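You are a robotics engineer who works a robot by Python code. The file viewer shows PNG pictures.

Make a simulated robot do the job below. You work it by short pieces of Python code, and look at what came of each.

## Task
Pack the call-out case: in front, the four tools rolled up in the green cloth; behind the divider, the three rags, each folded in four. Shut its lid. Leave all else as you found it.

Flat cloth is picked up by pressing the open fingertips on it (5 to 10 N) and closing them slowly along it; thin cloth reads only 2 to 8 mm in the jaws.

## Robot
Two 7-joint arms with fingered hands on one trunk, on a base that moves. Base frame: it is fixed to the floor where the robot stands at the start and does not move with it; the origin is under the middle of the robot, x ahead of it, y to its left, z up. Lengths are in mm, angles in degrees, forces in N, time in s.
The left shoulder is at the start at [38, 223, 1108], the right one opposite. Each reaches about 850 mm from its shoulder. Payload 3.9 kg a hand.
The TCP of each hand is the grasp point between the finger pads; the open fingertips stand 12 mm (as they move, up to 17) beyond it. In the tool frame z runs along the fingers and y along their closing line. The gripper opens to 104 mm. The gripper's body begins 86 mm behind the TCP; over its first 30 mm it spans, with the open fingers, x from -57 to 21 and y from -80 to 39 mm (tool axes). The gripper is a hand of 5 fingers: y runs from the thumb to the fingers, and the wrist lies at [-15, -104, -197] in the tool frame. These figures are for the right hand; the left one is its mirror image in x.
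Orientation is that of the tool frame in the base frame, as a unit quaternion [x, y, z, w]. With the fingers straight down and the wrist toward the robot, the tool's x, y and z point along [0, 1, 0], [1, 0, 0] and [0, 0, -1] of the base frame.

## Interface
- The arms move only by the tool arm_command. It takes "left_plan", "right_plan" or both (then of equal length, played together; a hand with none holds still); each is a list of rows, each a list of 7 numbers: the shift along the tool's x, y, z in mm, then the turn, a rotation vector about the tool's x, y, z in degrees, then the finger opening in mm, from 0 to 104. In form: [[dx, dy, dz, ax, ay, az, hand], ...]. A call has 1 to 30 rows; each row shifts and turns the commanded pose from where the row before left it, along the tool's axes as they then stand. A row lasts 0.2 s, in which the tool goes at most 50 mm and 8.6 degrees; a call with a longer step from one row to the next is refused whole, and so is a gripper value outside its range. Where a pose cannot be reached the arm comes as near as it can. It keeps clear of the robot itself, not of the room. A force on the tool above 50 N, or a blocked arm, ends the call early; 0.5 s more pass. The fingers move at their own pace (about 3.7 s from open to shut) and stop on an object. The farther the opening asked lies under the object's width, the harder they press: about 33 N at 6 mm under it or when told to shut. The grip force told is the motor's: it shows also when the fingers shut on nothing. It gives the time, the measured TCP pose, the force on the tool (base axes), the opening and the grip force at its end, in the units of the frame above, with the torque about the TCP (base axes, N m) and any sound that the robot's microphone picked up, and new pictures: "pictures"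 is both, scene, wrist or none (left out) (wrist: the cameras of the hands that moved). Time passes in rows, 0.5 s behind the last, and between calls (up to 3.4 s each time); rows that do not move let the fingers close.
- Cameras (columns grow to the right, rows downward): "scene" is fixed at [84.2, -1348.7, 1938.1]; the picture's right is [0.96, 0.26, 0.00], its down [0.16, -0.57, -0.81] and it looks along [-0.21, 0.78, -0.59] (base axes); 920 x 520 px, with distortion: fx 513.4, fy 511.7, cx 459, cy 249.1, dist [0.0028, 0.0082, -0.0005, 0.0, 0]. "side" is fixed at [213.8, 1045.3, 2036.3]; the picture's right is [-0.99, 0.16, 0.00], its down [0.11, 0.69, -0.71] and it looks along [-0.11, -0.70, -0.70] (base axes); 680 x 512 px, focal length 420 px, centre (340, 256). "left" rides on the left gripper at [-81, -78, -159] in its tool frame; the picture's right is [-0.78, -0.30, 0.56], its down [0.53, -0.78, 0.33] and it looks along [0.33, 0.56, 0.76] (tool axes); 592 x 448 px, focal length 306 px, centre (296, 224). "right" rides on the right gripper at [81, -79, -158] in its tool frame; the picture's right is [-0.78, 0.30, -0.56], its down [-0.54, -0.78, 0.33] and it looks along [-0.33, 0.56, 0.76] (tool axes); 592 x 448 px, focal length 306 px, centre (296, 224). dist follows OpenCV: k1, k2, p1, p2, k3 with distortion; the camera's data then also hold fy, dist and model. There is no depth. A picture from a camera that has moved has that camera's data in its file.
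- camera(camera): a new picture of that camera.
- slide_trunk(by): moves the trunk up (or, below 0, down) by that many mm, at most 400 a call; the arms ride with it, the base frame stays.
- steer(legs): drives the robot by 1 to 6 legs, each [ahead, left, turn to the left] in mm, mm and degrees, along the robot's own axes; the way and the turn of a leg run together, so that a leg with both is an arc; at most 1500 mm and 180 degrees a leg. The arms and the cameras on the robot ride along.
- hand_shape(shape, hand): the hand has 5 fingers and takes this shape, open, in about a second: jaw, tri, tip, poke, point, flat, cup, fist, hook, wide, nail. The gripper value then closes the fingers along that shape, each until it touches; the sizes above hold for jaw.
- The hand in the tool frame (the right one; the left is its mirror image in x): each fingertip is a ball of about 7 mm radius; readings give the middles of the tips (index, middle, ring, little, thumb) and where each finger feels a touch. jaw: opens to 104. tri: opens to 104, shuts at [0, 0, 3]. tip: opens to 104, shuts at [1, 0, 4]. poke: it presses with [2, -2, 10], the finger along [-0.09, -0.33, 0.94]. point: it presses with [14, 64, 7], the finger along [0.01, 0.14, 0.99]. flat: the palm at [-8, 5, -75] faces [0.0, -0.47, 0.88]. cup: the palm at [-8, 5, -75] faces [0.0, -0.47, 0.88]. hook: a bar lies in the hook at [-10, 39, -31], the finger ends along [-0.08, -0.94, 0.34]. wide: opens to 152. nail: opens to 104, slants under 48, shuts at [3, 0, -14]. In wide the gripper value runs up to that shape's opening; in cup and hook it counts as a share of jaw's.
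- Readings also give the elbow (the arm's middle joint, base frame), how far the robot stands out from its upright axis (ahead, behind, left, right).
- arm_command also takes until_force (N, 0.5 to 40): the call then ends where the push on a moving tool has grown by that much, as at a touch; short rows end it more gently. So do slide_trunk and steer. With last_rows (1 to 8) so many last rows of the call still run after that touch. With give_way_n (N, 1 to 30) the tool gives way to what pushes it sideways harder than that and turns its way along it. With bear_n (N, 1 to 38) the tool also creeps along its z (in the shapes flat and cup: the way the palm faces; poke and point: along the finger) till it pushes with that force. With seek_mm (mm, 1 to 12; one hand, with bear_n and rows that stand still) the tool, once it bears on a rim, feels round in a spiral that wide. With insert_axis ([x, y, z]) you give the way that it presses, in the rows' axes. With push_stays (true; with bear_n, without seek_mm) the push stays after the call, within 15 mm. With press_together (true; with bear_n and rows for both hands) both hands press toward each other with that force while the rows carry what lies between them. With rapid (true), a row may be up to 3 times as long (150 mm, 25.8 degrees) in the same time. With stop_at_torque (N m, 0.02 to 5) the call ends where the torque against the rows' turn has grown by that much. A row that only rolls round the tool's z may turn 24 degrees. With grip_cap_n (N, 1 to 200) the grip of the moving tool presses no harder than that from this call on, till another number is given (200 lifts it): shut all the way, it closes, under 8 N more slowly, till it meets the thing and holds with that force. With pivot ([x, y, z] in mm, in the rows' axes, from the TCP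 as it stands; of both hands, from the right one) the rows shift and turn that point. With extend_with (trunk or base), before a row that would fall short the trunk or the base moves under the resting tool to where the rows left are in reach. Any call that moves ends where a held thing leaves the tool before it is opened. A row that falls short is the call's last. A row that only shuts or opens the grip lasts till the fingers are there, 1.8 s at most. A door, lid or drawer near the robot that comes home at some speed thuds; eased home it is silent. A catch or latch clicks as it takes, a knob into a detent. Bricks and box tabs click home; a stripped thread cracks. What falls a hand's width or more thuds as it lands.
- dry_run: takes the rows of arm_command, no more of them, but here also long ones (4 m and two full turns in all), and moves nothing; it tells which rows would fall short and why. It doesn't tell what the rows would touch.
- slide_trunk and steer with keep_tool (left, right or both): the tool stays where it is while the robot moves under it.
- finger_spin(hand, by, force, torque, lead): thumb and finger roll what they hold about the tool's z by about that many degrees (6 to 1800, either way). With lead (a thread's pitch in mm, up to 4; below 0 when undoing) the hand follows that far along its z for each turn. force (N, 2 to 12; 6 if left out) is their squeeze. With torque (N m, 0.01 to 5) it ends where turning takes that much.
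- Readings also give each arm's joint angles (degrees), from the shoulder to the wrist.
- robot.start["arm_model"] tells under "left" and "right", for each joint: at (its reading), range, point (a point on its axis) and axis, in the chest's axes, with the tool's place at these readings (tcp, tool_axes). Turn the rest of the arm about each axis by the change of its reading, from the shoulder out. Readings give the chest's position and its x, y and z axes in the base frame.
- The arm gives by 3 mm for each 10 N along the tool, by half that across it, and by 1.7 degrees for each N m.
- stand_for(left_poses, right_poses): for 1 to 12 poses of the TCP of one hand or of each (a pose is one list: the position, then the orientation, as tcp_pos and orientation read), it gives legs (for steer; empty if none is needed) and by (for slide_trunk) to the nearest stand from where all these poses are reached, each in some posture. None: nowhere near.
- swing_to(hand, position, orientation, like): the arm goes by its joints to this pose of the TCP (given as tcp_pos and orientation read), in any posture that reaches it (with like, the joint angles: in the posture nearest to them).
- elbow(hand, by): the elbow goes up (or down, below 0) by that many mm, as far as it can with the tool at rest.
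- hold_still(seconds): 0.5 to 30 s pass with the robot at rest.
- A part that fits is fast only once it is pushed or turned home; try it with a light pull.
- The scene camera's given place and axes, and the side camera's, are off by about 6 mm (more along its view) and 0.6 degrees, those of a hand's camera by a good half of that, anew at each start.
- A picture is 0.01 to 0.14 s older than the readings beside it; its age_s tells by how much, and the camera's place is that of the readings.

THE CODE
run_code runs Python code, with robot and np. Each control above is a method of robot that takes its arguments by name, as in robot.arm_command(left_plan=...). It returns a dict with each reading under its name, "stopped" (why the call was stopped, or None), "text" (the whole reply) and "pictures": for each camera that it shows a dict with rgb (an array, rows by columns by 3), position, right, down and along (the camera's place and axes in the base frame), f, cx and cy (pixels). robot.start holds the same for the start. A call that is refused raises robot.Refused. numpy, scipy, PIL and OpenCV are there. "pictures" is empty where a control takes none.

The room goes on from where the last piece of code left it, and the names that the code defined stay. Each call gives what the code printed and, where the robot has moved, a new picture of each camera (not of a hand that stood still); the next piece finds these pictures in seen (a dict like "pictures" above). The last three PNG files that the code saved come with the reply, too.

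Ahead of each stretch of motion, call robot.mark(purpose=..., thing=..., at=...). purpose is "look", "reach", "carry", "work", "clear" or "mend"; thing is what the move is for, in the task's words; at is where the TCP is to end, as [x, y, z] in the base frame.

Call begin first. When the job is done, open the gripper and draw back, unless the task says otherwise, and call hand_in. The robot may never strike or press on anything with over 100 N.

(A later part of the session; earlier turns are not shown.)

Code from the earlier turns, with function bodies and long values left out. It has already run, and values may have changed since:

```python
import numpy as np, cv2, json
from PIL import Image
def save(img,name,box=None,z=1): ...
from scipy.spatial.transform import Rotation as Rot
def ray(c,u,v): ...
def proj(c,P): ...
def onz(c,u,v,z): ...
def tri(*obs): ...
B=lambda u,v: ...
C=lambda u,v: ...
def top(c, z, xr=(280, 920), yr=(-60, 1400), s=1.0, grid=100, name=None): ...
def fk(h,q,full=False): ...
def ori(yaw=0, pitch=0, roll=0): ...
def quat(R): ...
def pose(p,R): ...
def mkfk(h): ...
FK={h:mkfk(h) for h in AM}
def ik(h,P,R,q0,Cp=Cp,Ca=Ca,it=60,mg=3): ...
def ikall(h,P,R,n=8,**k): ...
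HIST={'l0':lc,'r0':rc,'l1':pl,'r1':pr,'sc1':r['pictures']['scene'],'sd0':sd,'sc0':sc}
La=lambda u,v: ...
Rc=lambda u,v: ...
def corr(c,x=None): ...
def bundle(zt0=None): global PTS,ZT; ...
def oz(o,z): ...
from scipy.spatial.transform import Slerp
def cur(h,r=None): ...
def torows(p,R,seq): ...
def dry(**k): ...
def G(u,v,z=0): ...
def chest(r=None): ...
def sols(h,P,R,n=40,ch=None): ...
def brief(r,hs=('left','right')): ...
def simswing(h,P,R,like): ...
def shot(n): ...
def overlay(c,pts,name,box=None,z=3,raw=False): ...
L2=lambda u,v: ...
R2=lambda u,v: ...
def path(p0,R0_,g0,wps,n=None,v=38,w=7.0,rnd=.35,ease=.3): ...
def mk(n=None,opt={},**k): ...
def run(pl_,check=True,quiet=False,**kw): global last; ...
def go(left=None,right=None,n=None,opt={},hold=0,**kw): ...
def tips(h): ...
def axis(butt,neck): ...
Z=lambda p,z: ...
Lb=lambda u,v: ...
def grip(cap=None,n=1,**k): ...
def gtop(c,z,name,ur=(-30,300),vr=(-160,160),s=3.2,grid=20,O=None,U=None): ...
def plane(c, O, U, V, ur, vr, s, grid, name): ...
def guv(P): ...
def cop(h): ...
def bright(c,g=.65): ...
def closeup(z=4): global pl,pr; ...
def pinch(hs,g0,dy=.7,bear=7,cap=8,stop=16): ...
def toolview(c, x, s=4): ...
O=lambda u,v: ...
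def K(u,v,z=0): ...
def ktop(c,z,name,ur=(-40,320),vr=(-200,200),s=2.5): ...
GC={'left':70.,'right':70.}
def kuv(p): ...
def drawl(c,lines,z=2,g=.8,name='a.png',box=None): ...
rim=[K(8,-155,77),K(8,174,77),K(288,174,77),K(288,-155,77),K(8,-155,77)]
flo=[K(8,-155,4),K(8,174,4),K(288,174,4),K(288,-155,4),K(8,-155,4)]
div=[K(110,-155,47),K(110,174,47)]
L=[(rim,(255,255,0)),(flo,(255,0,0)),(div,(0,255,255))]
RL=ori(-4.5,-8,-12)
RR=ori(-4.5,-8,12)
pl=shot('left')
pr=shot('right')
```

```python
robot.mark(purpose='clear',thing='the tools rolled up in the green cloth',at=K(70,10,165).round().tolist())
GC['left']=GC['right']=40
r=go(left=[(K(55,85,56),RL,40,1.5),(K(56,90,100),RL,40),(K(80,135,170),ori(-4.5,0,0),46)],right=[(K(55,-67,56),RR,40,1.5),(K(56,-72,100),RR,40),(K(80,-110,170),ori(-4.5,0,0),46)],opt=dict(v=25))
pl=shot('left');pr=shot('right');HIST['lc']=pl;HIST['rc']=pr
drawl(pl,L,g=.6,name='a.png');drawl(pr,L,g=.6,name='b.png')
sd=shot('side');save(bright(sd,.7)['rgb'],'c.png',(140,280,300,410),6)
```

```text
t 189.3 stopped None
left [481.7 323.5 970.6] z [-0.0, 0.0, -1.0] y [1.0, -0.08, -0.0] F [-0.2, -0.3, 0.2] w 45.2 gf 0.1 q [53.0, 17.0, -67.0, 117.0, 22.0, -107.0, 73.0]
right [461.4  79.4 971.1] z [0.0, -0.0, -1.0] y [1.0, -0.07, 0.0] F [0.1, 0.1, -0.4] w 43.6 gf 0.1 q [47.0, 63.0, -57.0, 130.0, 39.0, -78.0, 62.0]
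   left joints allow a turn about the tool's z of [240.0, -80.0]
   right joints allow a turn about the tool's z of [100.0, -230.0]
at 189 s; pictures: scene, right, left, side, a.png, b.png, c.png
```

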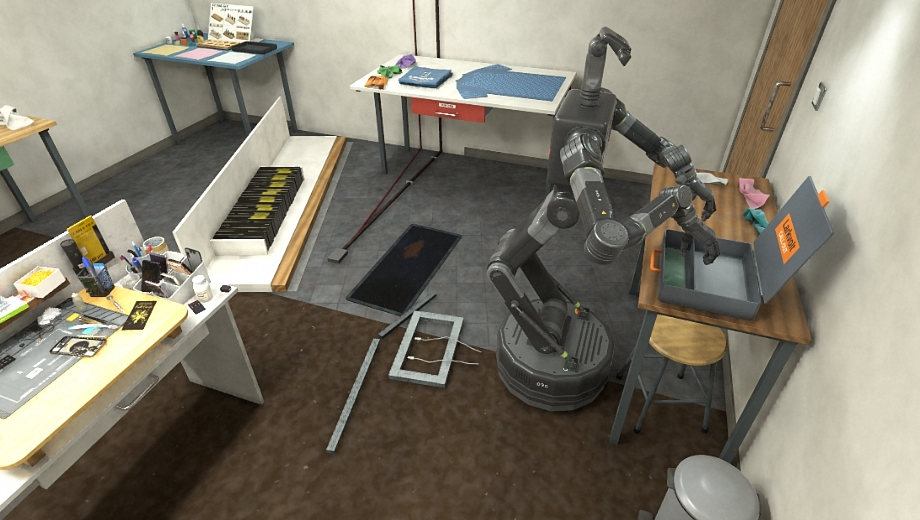

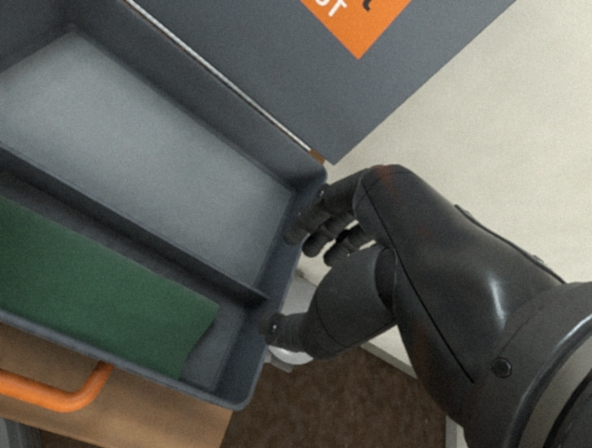

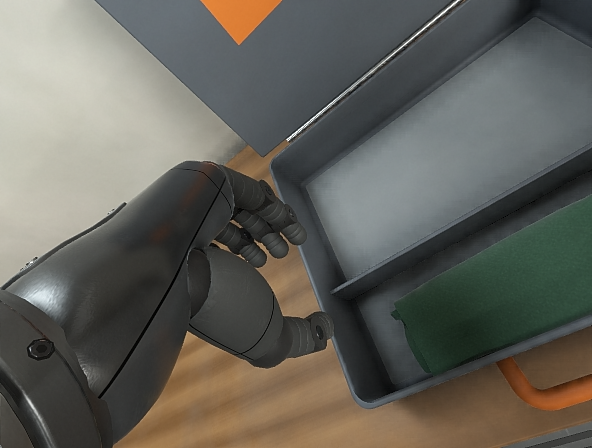

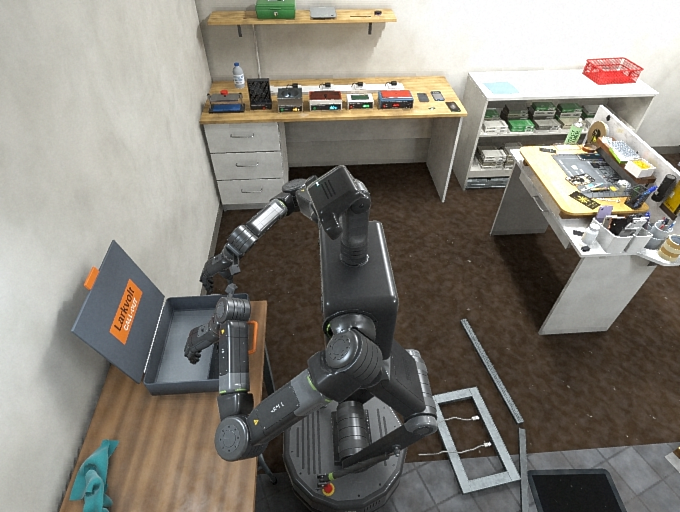

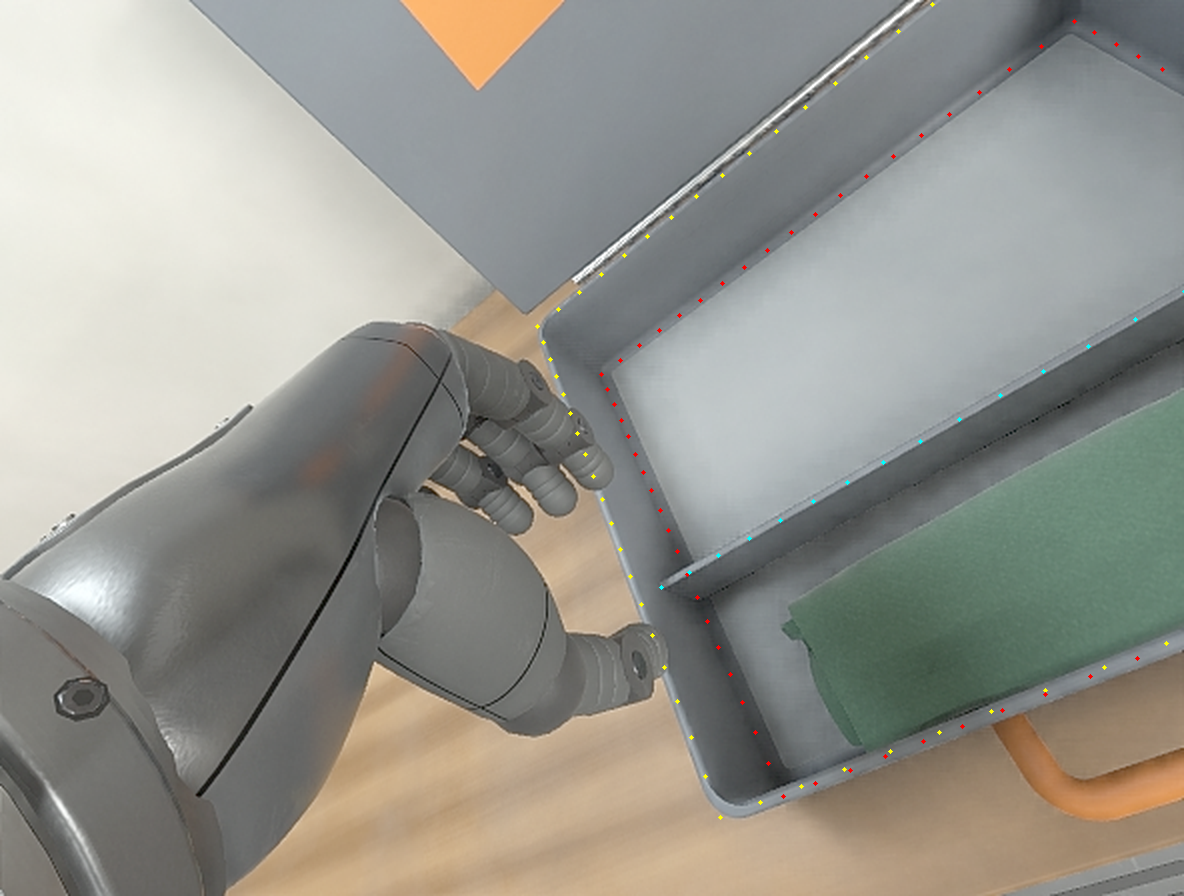

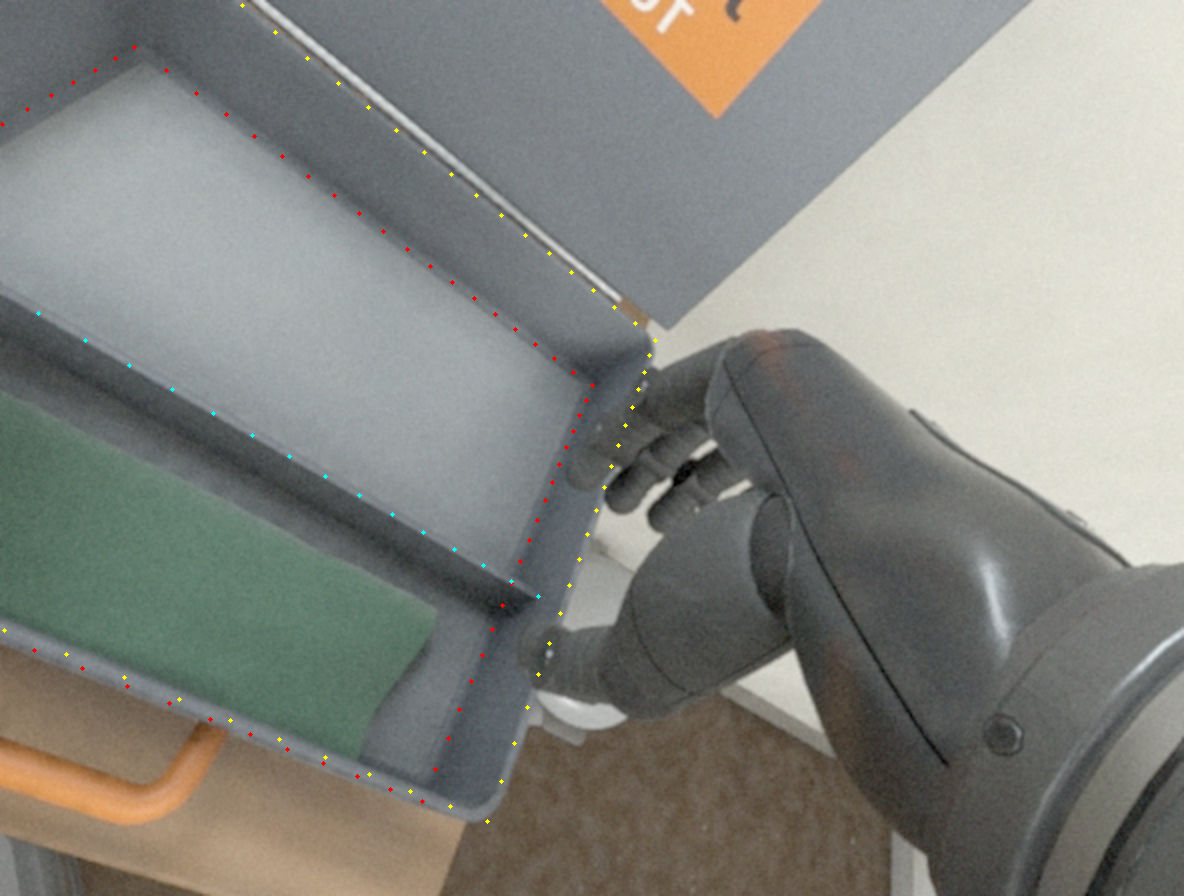

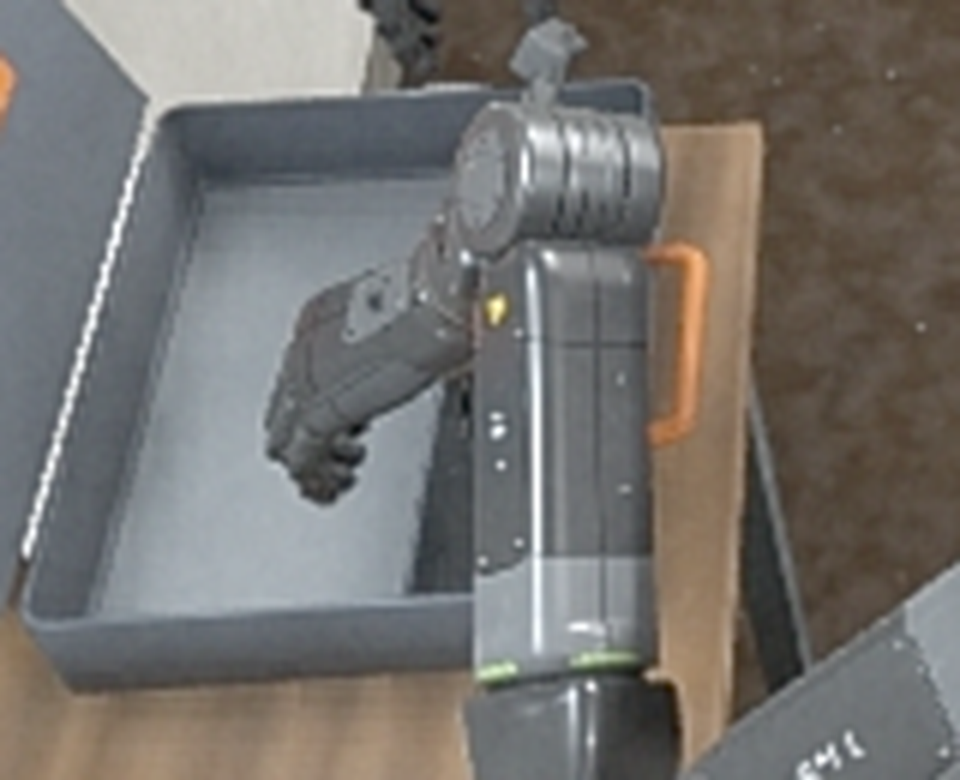

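```python
for k,c in HIST.items(): print(k,np.round(c['position']),np.round(c['along'],2))
save(HIST['l1']['rgb'],'a.png',None,2.5)
top(corr(HIST['l1']),805,xr=(450,920),yr=(420,1080),s=2,grid=50,name='b.png')
sc=shot('scene');save(sc['rgb'],'c.png',(660,155,790,250),9)
```

```text
l0 [ 326.  249. 1304.] [ 0.6  0.3 -0.8]
r0 [ 435.  -24. 1400.] [ 0.6 -0.3 -0.8]
l1 [ 455.  815. 1303.] [ 0.6  0.3 -0.8]
r1 [ 542.  534. 1400.] [ 0.5 -0.4 -0.8]
sc1 [   84. -1349.  1938.] [-0.2  0.8 -0.6]
sd0 [ 214. 1045. 2036.] [-0.1 -0.7 -0.7]
sc0 [   84. -1349.  1938.] [-0.2  0.8 -0.6]
l2 [ 509.  723. 1099.] [ 0.6  0.2 -0.8]
r2 [ 573.  613. 1109.] [ 0.5 -0.4 -0.8]
l3 [395. 775. 998.] [ 0.5 -0.5 -0.8]
r3 [653. 625. 999.] [ 0.5 -0.4 -0.8]
r4 [ 366.  271. 1117.] [ 0.7  0.  -0.8]
l4 [ 404.  408. 1003.] [ 0.6  0.2 -0.8]
l5 [ 363.  604. 1050.] [ 0.7  0.  -0.8]
lc [ 398.  248. 1129.] [ 0.6  0.3 -0.8]
rc [ 388.  167. 1130.] [ 0.5 -0.4 -0.8]
at 189 s; pictures: a.png, b.png, c.png
```

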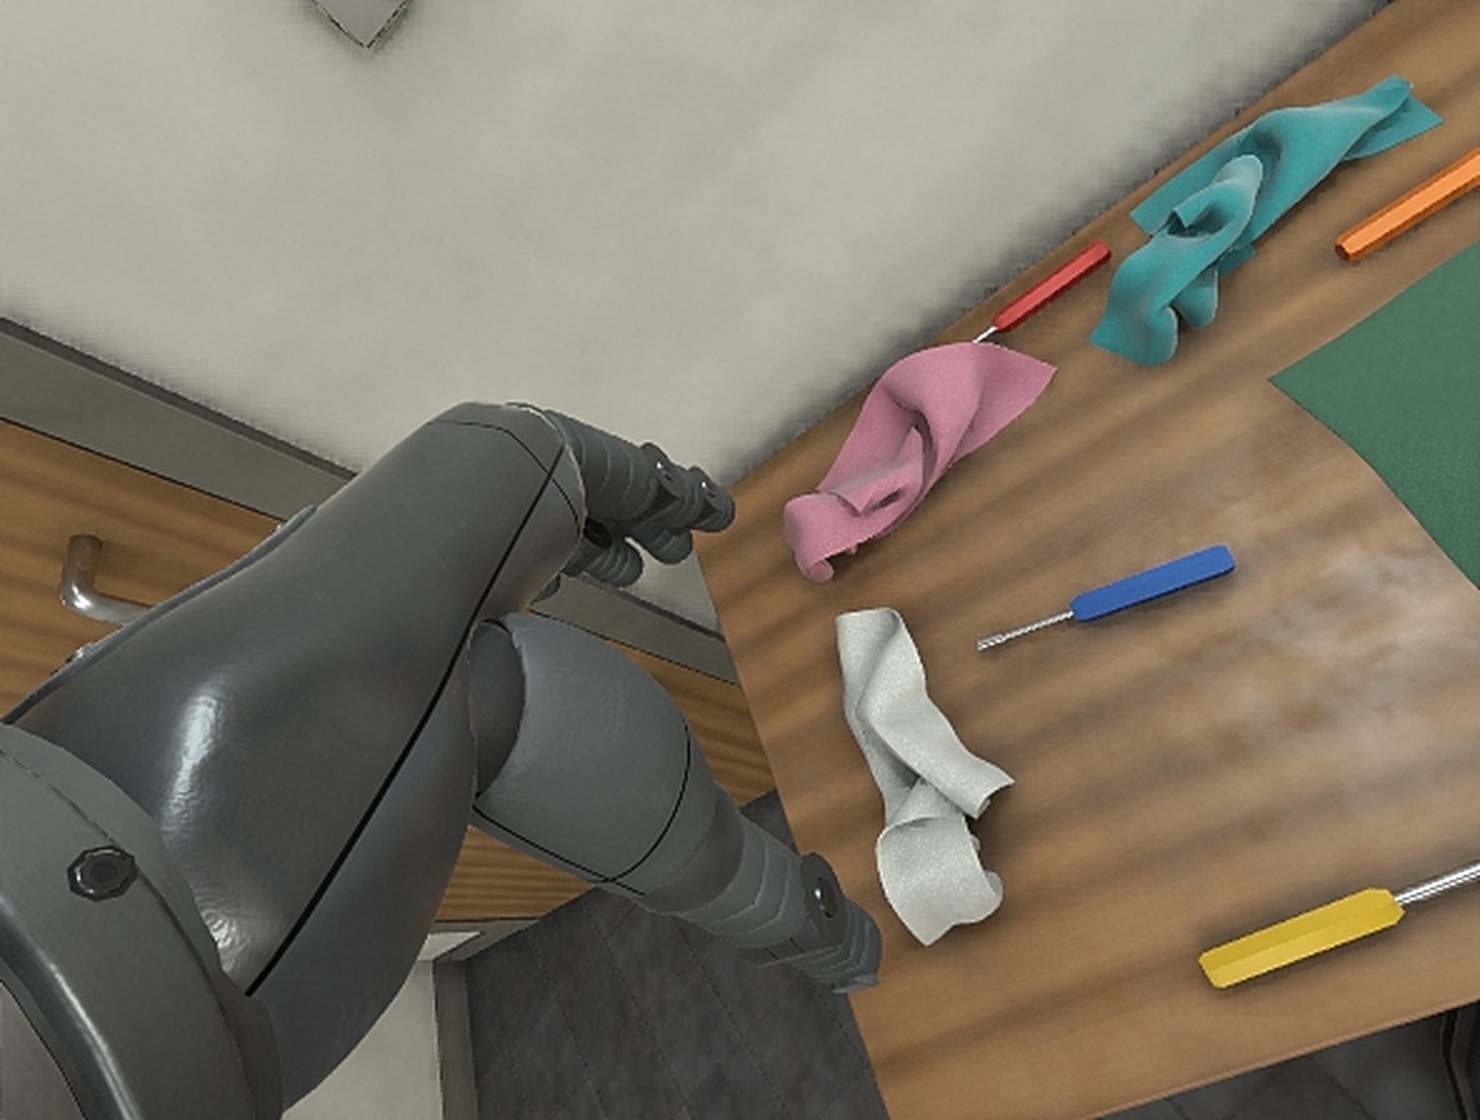

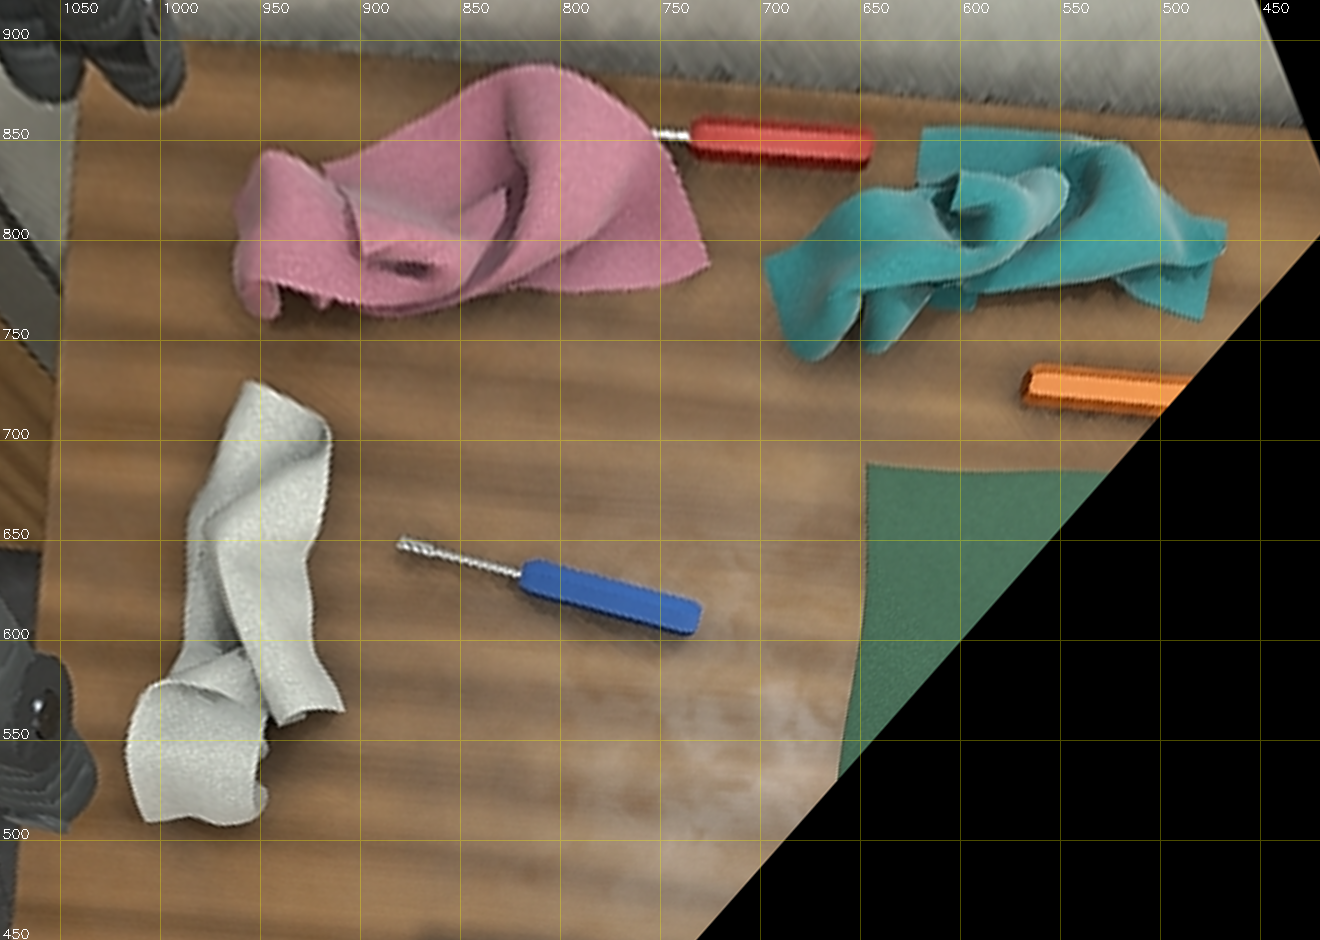

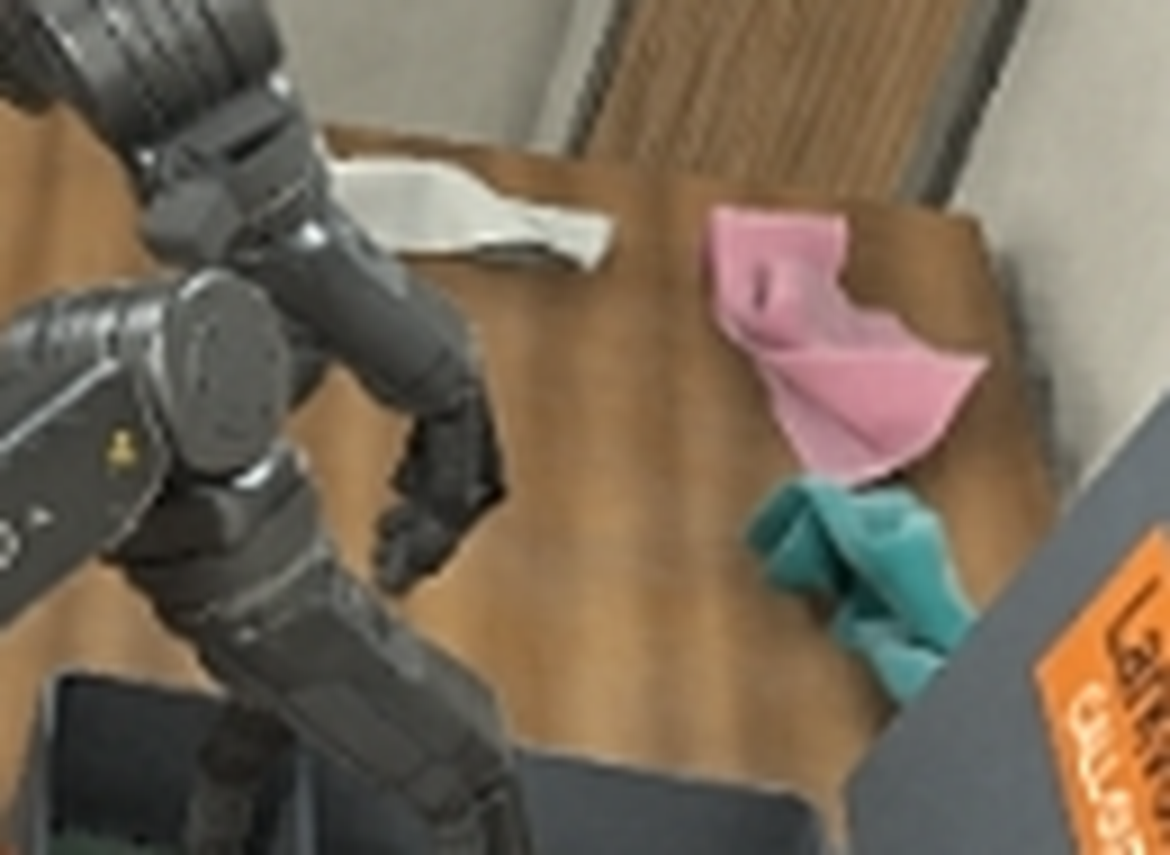

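```python
robot.mark(purpose='reach',thing='the three rags',at=[540,660,970])
last=robot.steer(legs=[[28,335,0]]);brief(last);print(last['robot x, y, heading'],last['chest position'])
pl=shot('left');pr=shot('right');HIST['l6']=pl;HIST['r6']=pr
save(bright(pl,.9)['rgb'],'a.png',None,2.5);save(bright(pr,.8)['rgb'],'b.png',None,2)
```

```text
t 192.0 stopped None
left [536.2 650.1 969.8] z [0.0, 0.0, -1.0] y [1.0, -0.08, -0.0] F [0.1, -0.2, 0.1] w 45.2 gf 0.1 q [53.0, 17.0, -67.0, 117.0, 22.0, -107.0, 74.0]
right [517.1 406.4 971.4] z [0.0, -0.0, -1.0] y [1.0, -0.07, 0.0] F [-0.1, 0.1, 0.0] w 43.6 gf 0.1 q [47.0, 63.0, -57.0, 130.0, 39.0, -78.0, 62.0]
[128.1, 676.2, -4.4] [101.6, 679.4, 1245.8]
at 192 s; pictures: scene, right, left, side, a.png, b.png
```

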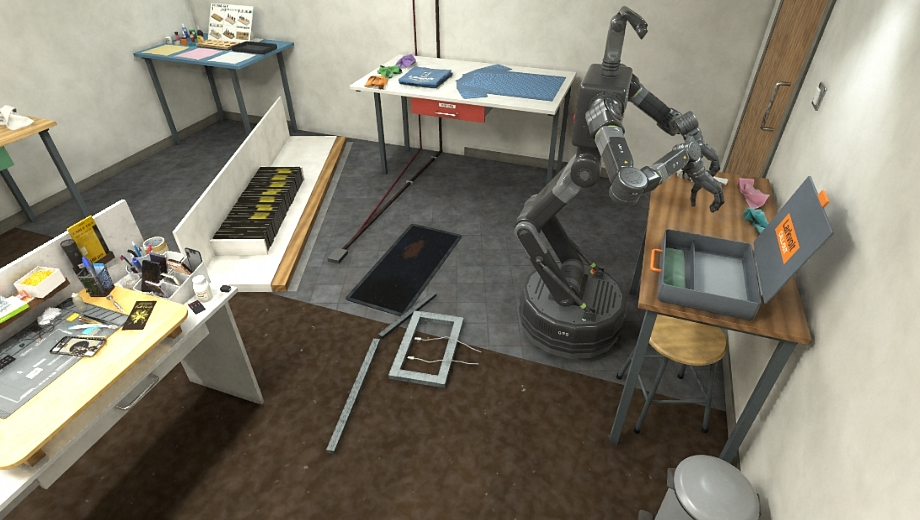

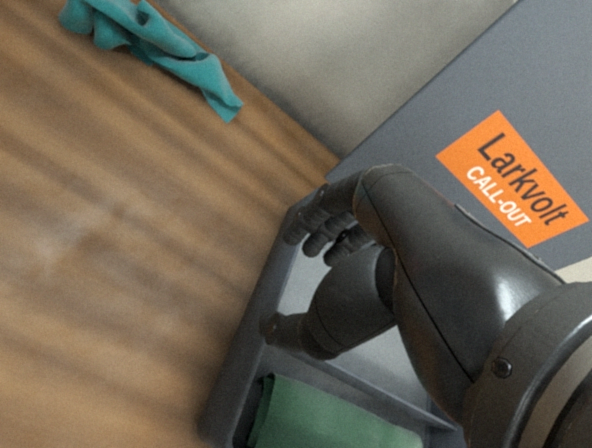

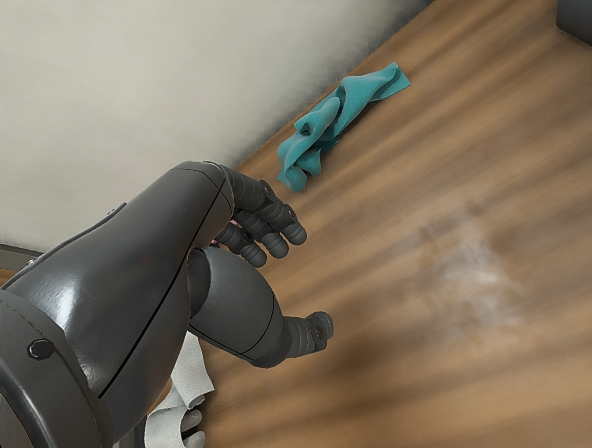

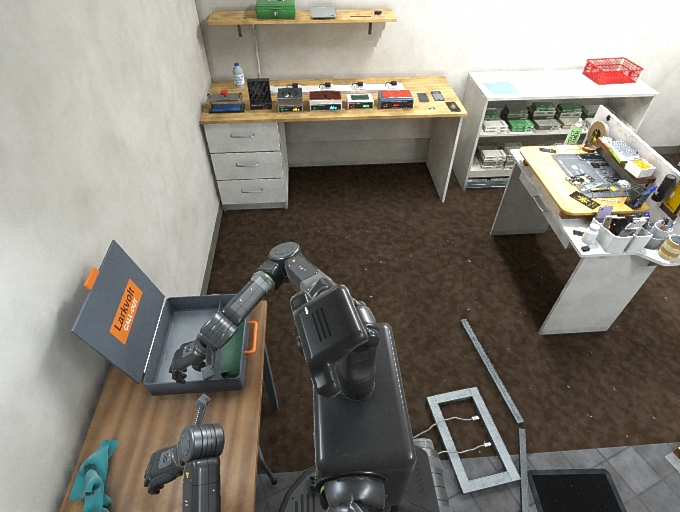

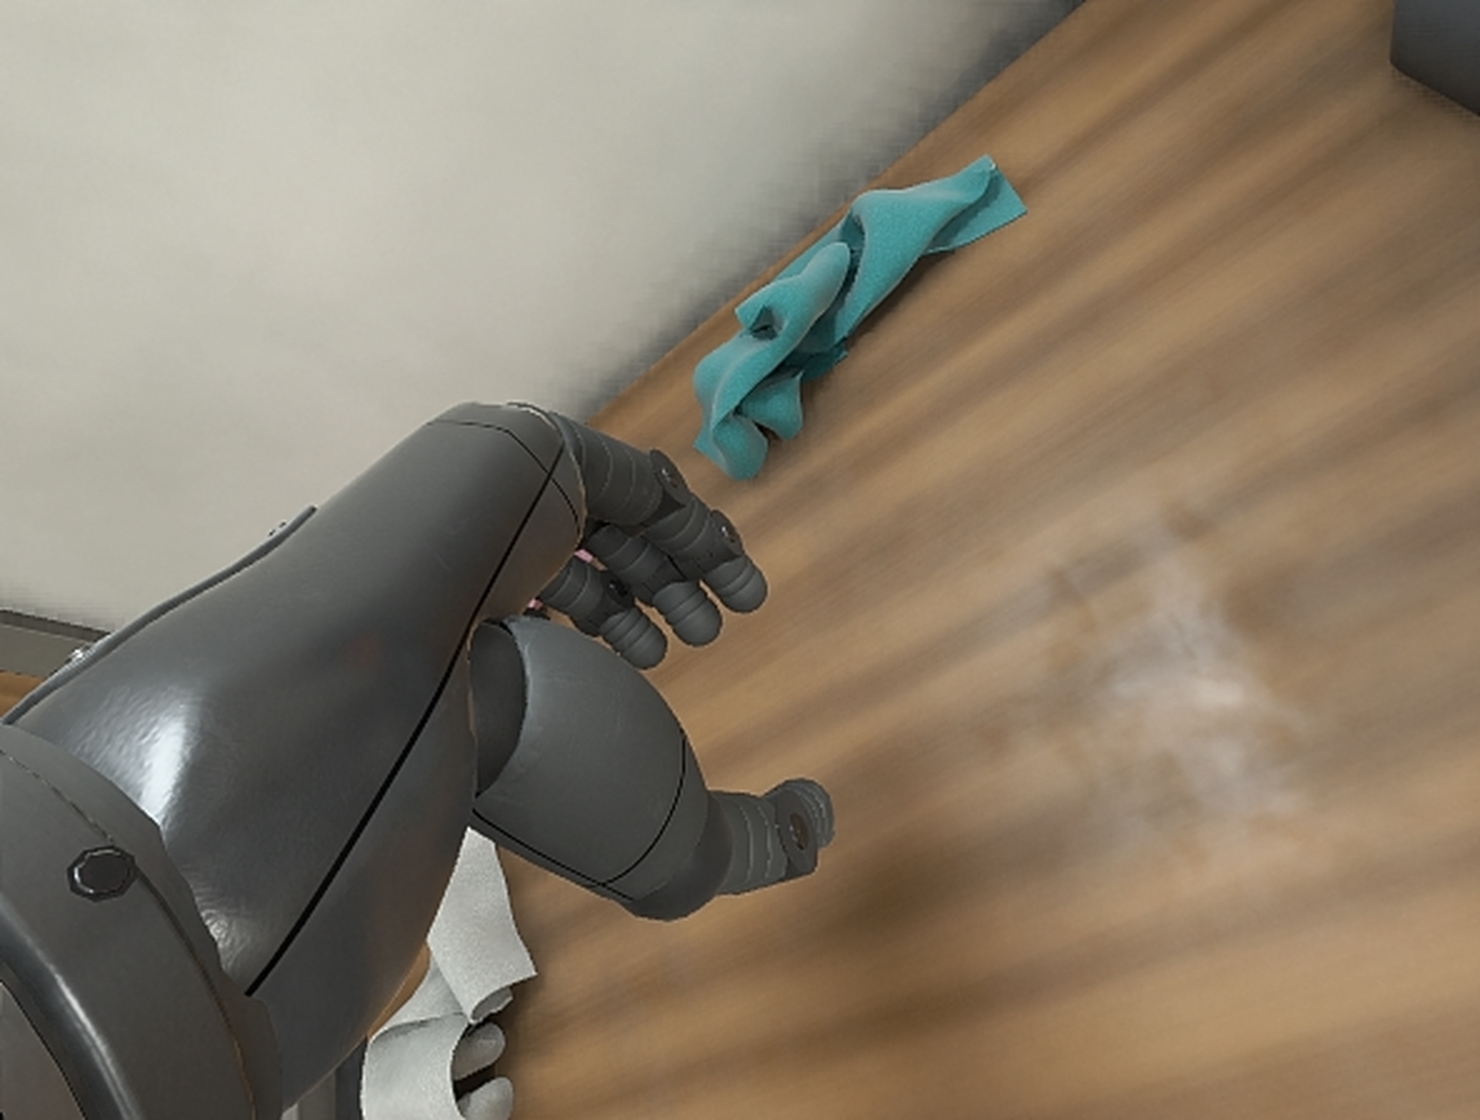

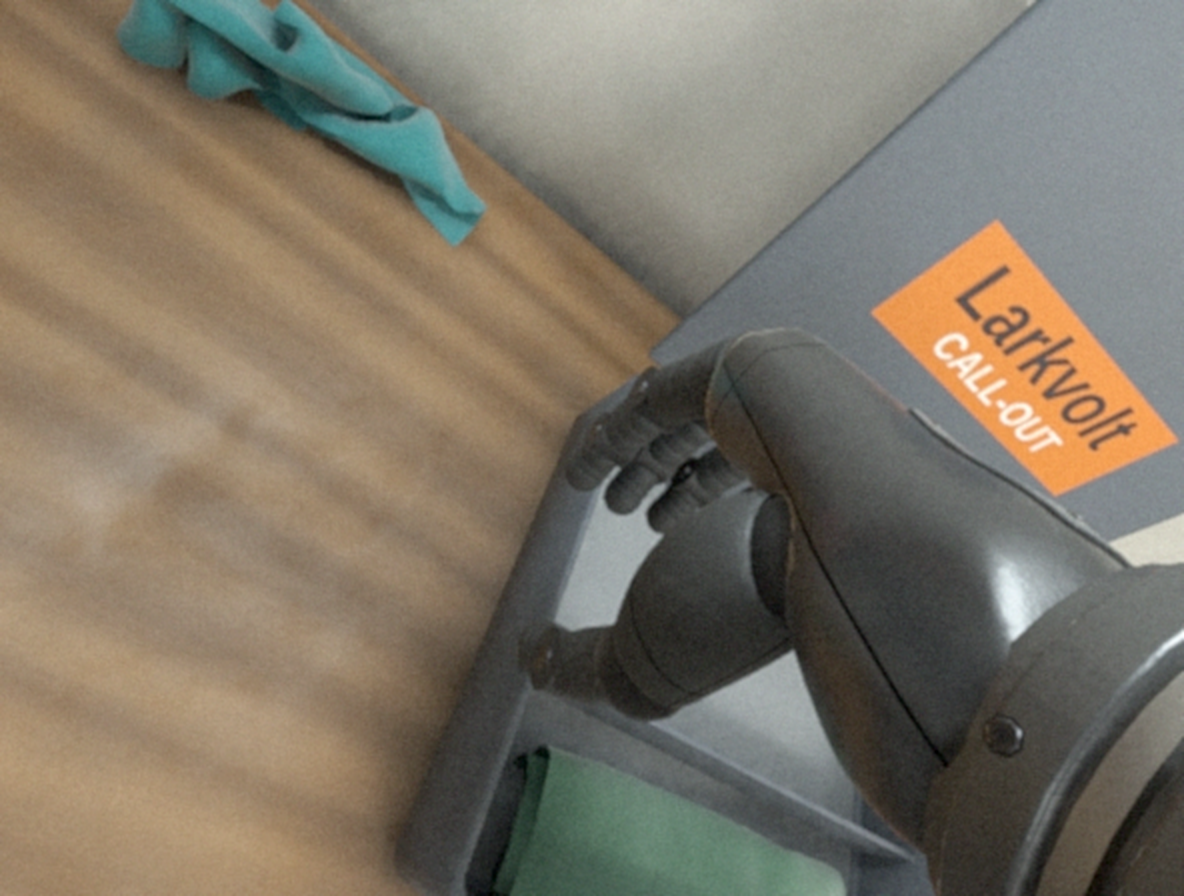

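```python
def zoomon(c,P,R=140,size=640,g=.8,up=None):
    """virtual camera looking at P from the place of c, R mm half width"""
    c=corr(c) if 'name' in c else c
    d=np.array(P,float)-c['position'];D=np.linalg.norm(d);d/=D
    u=np.array([0,0,1.]) if up is None else np.array(up,float)
    r=np.cross(d,u);r/=np.linalg.norm(r);dn=np.cross(d,r)
    f=size/2*D/R
    v=dict(position=c['position'],right=r,down=dn,along=d,f=f,cx=size/2,cy=size/2)
    U,V=np.meshgrid(np.arange(size),np.arange(size))
    Pw=c['position']+(d[None]+r[None]*((U.ravel()-size/2)/f)[:,None]+dn[None]*((V.ravel()-size/2)/f)[:,None])*D
    uv=proj(c,Pw).astype(np.float32);uv[(Pw-c['position'])@c['along']<1]=-50
    im=cv2.remap(np.ascontiguousarray(c['rgb']),uv[:,0].reshape(size,size),uv[:,1].reshape(size,size),cv2.INTER_LANCZOS4)
    v['rgb']=(255*(im/255.)**g).astype(np.uint8);return v
def sheet(vs,name,cols=2,grid=True):
    ims=[]
    for i,v in enumerate(vs):
        im=v['rgb'].copy()
        if grid:
            for t in range(0,im.shape[0],100):
                cv2.line(im,(t,0),(t,8),(255,255,0),1);cv2.line(im,(0,t),(8,t),(255,255,0),1)
                for s in range(0,im.shape[0],100):cv2.circle(im,(t,s),1,(255,255,0),-1)
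        cv2.putText(im,str(i),(12,30),0,.8,(255,0,0),2);ims.append(im)
    while len(ims)%cols:ims.append(np.zeros_like(ims[0]))
    Image.fromarray(np.vstack([np.hstack(ims[i:i+cols]) for i in range(0,len(ims),cols)])).save(name)
sd=shot('side');sc=shot('scene')
for k in HIST:print(k,HIST[k].get('name'),end='; ')
Pt=[795,585,815]
V=[zoomon(c,Pt,135,700) for c in (HIST['l6'],HIST['r6'],HIST['r2'],sd)]
sheet(V,'a.png')
V2=[zoomon(c,Pt,135,700) for c in (HIST['l1'],HIST['l2'],HIST['r3'],HIST['l3'])]
sheet(V2,'b.png')
```

```text
l0 left; r0 right; l1 left; r1 right; sc1 scene; sd0 side; sc0 scene; l2 left; r2 right; l3 left; r3 right; r4 right; l4 left; l5 left; lc left; rc right; l6 left; r6 right;
at 192 s; pictures: a.png, b.png
```

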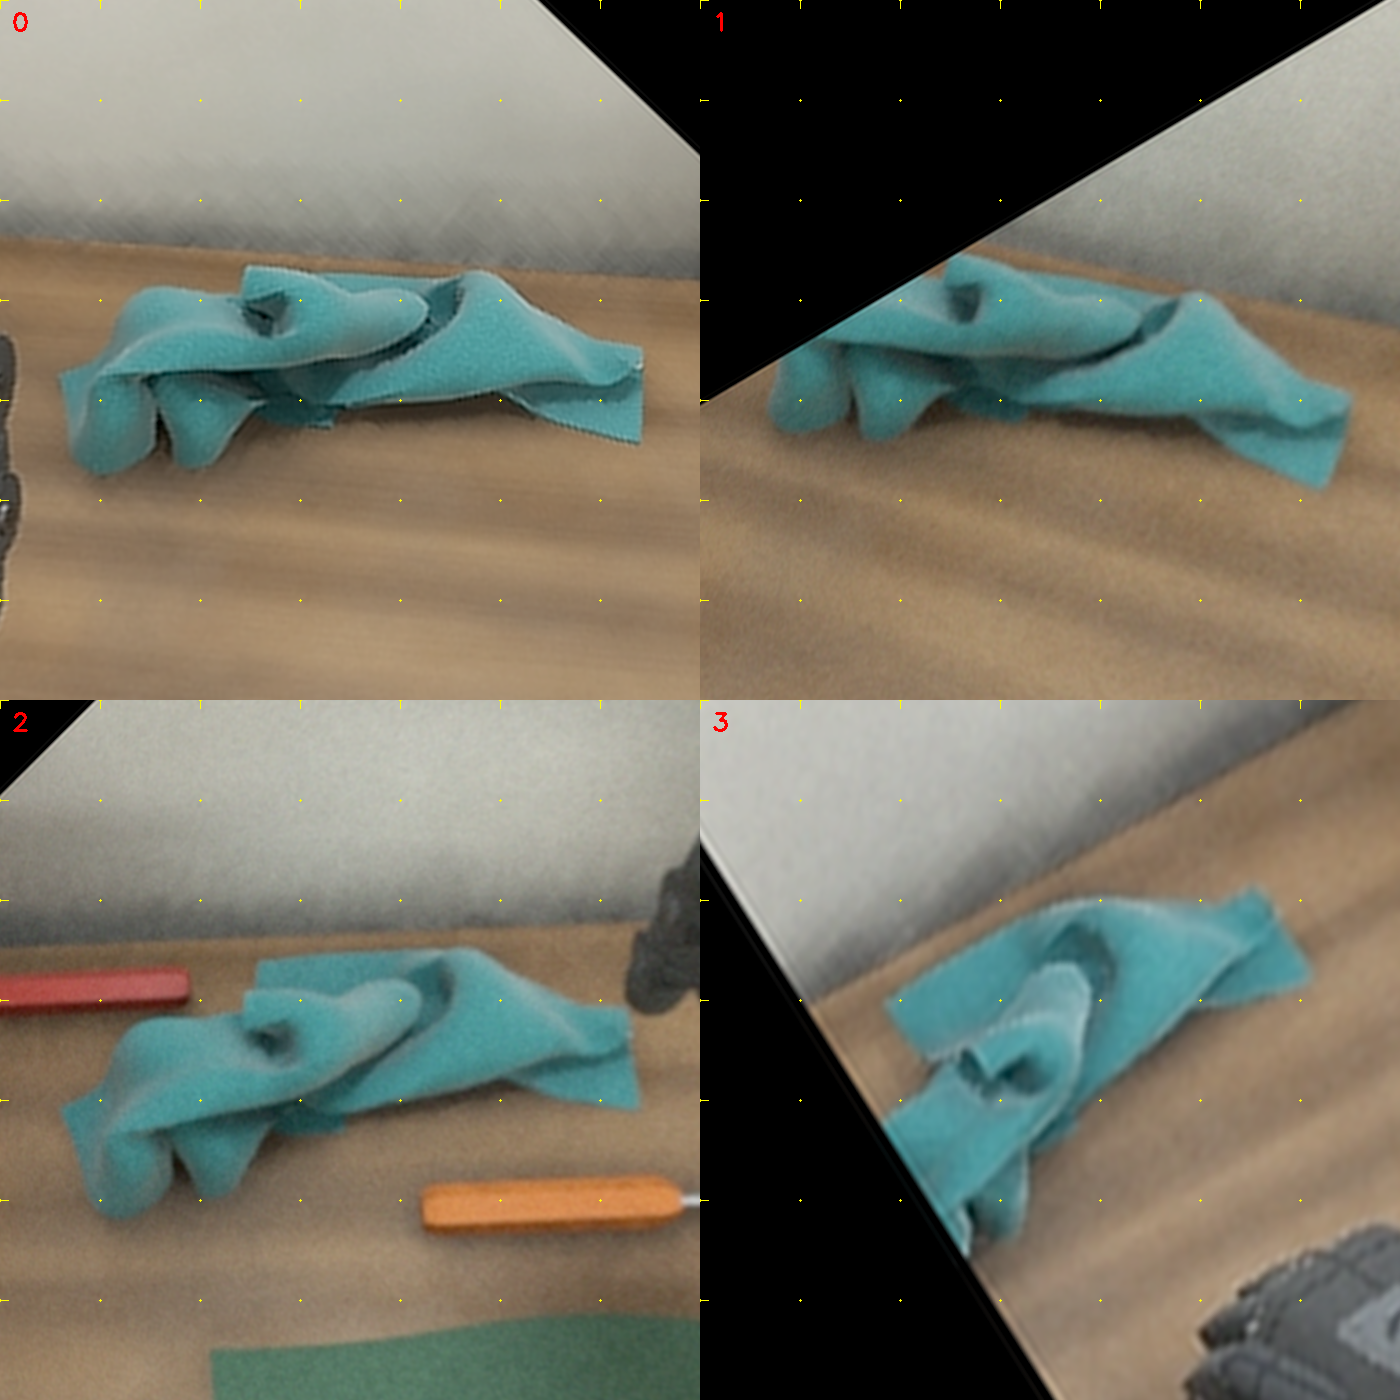

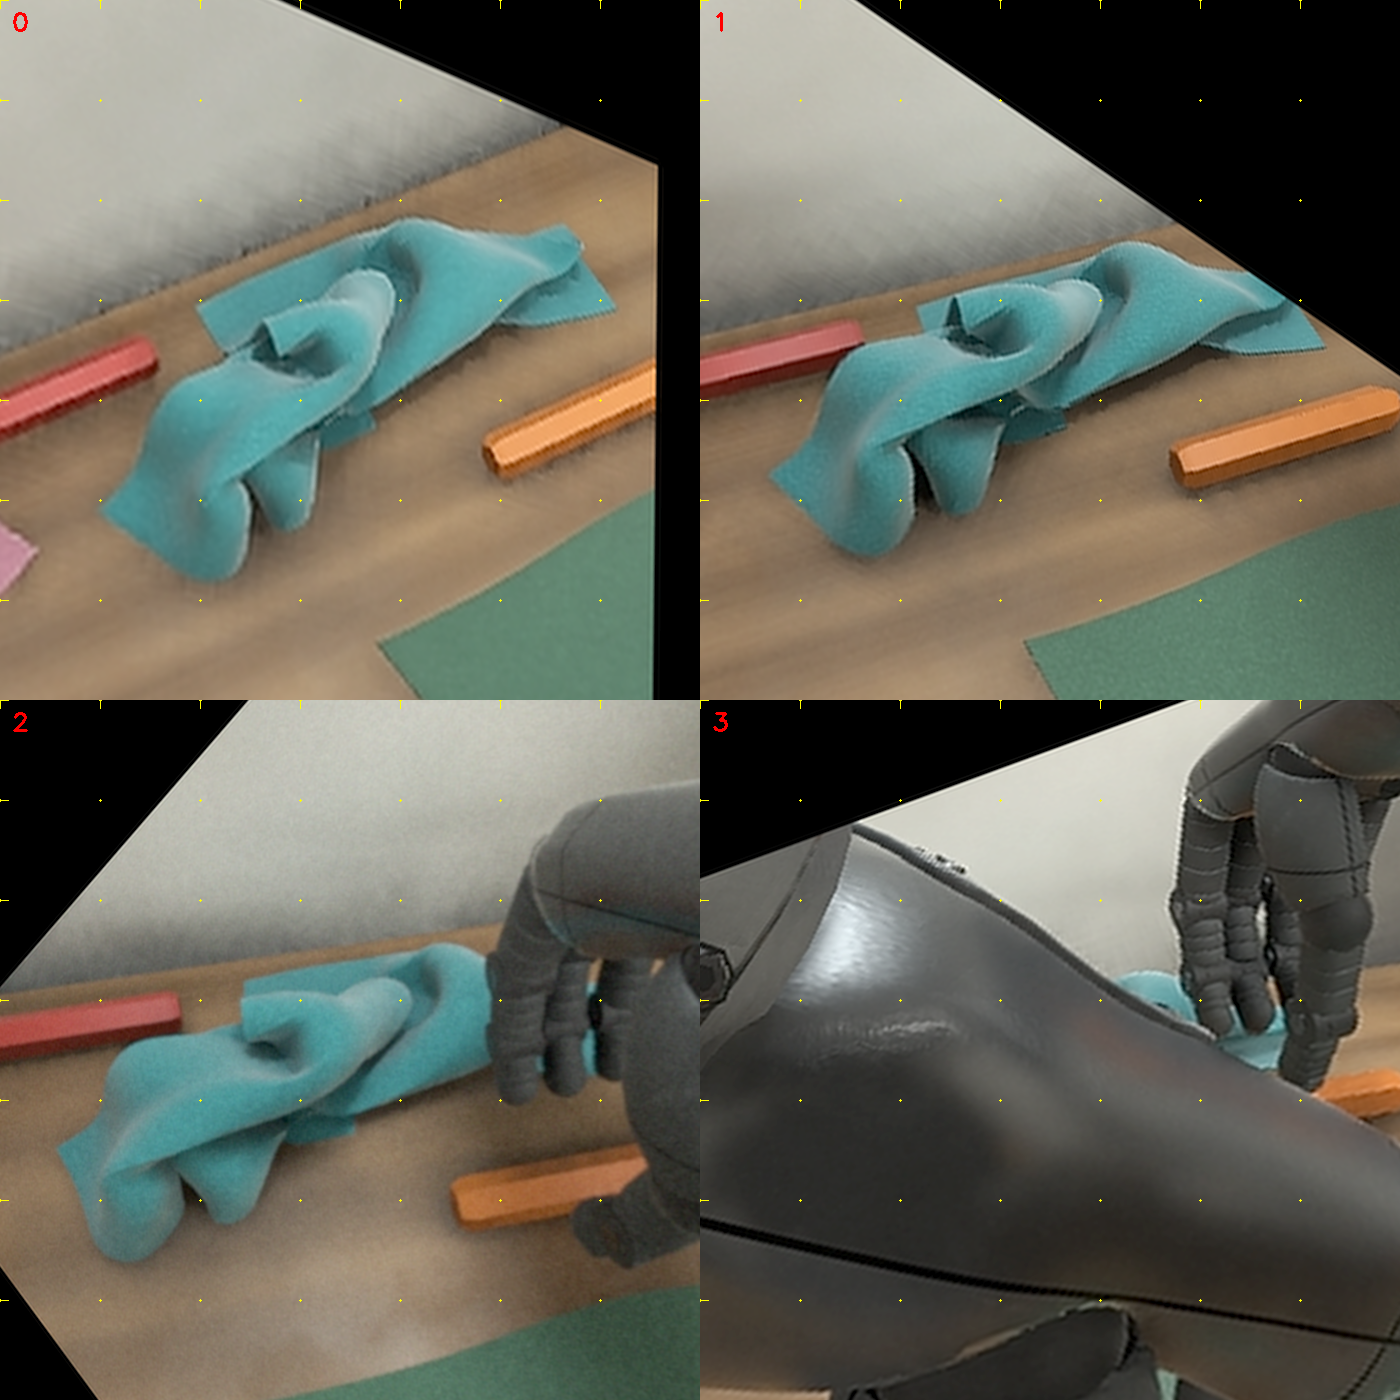

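```python
def chain(h,poses,q=None,n=8,show=True):
    """follow poses with own IK from the present posture"""
    ch=chest();q=np.array(last[h+'_joint angles'],float) if q is None else q;p,R=cur(h)
    for P,Q in poses:
        P=np.array(P,float);sl=Slerp([0,1],Rot.from_matrix([R,Q]));em=0
        for s in np.linspace(0,1,n+1)[1:]:
            q,e=ik(h,p+(P-p)*s,sl(s).as_matrix(),q,**ch);em=max(em,e)
        pts=ch['Cp']+FK[h](q)[2]@ch['Ca'].T if isinstance(FK[h](q)[2],np.ndarray) else None
        if show:print(h,np.round(P),'q',np.round(q).tolist(),'err',round(em,1),'elbow',np.round(pts[3]),'wrist',np.round(pts[5]))
        p,R=P,Q
    return q
chain('right',[([803,488,900],ori(-4)),([803,488,812],ori(-4)),([790,500,950],ori(-4,10)),([620,570,1130],ori(-4,30,0))])
chain('right',[([803,488,812],ori(-4)),([620,570,1130],ori(-4,20,30))])
chain('left',[([600,800,980],ori(-4,0,-45)),([610,720,950],ori(-4,0,-80)),([610,650,950],ori(-4,0,-80)),([610,740,1100],ori(-4,20,-30))])
chain('left',[([600,800,980],ori(-30,0,-45)),([610,650,950],ori(-45,0,-80))])
chain('left',[([600,800,980],ori(20,0,-45)),([610,650,950],ori(40,0,-80))])
print(dry(right=[([803,488,900],ori(-4)),([803,488,812],ori(-4)),([620,570,1130],ori(-4,20,30))])['text'])
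print(dry(left=[([600,800,980],ori(-4,0,-45)),([610,720,950],ori(-4,0,-80)),([610,650,950],ori(-4,0,-80))])['text'])
print(np.round(ori(-4,0,-80),2))
```

```text
right [803. 488. 900.] q [66.0, 13.0, -63.0, 46.0, 38.0, -56.0, 34.0] err 0.1 elbow [ 415.  375. 1119.] wrist [ 698.  480. 1097.]
right [803. 488. 812.] q [62.0, 4.0, -63.0, 26.0, 39.0, -41.0, 29.0] err 0.3 elbow [ 414.  423. 1099.] wrist [ 698.  480. 1009.]
right [790. 500. 950.] q [63.0, 20.0, -63.0, 68.0, 28.0, -60.0, 48.0] err 0.3 elbow [ 396.  332. 1112.] wrist [ 652.  494. 1126.]
right [ 620.  570. 1130.] q [65.0, 28.0, -63.0, 125.0, 11.0, -98.0, 67.0] err 0.0 elbow [ 384.  294. 1128.] wrist [ 430.  568. 1249.]
right [803. 488. 812.] q [62.0, 4.0, -64.0, 26.0, 39.0, -41.0, 29.0] err 0.3 elbow [ 414.  422. 1099.] wrist [ 698.  480. 1009.]
right [ 620.  570. 1130.] q [55.0, 40.0, -47.0, 123.0, 36.0, -68.0, 71.0] err 0.1 elbow [ 326.  237. 1106.] wrist [ 459.  469. 1248.]
left [600. 800. 980.] q [28.0, 58.0, -39.0, 114.0, 64.0, -40.0, 56.0] err 0.2 elbow [ 281. 1159. 1091.] wrist [ 506.  957. 1109.]
left [610. 720. 950.] q [15.0, 36.0, -31.0, 95.0, 110.0, -25.0, 10.0] err 0.2 elbow [ 257. 1074.  988.] wrist [520. 924. 969.]
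left [610. 650. 950.] q [22.0, 32.0, -43.0, 95.0, 99.0, -16.0, 22.0] err 0.3 elbow [ 290. 1050.  987.] wrist [520. 854. 969.]
left [ 610.  740. 1100.] q [41.0, 44.0, -37.0, 129.0, 34.0, -67.0, 66.0] err 0.2 elbow [ 348. 1100. 1070.] wrist [ 464.  862. 1218.]
left [600. 800. 980.] q [37.0, 50.0, -38.0, 95.0, 100.0, -57.0, 8.0] err 0.2 elbow [ 321. 1129. 1080.] wrist [ 584.  982. 1109.]
left [610. 650. 950.] q [44.0, 17.0, -39.0, 50.0, 121.0, -75.0, -12.0] err 0.1 elbow [ 394.  960. 1026.] wrist [675. 863. 969.]
left [600. 800. 980.] q [21.0, 53.0, -37.0, 126.0, 23.0, -55.0, 99.0] err 0.0 elbow [ 269. 1143. 1059.] wrist [ 451.  905. 1109.]
left [610. 650. 950.] q [-2.0, 4.0, -31.0, 108.0, -47.0, -32.0, 132.0] err 0.2 elbow [162. 910. 918.] wrist [404. 734. 969.]
every row is in reach
right fingertips at the last pose, as now bent (base frame): [[648.0, 574.0, 1140.0], [650.0, 559.0, 1132.0], [651.0, 543.0, 1127.0], [650.0, 524.0, 1131.0], [591.0, 572.0, 1117.0]]
every row is in reach
left fingertips at the last pose, as now bent (base frame): [[639.0, 642.0, 955.0], [639.0, 645.0, 938.0], [640.0, 652.0, 922.0], [643.0, 666.0, 910.0], [578.0, 649.0, 949.0]]
[[ 0.   1.  -0.1]
 [ 0.2 -0.1 -1. ]
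 [-1.   0.  -0.2]]
at 192 s; pictures: scene, side
```

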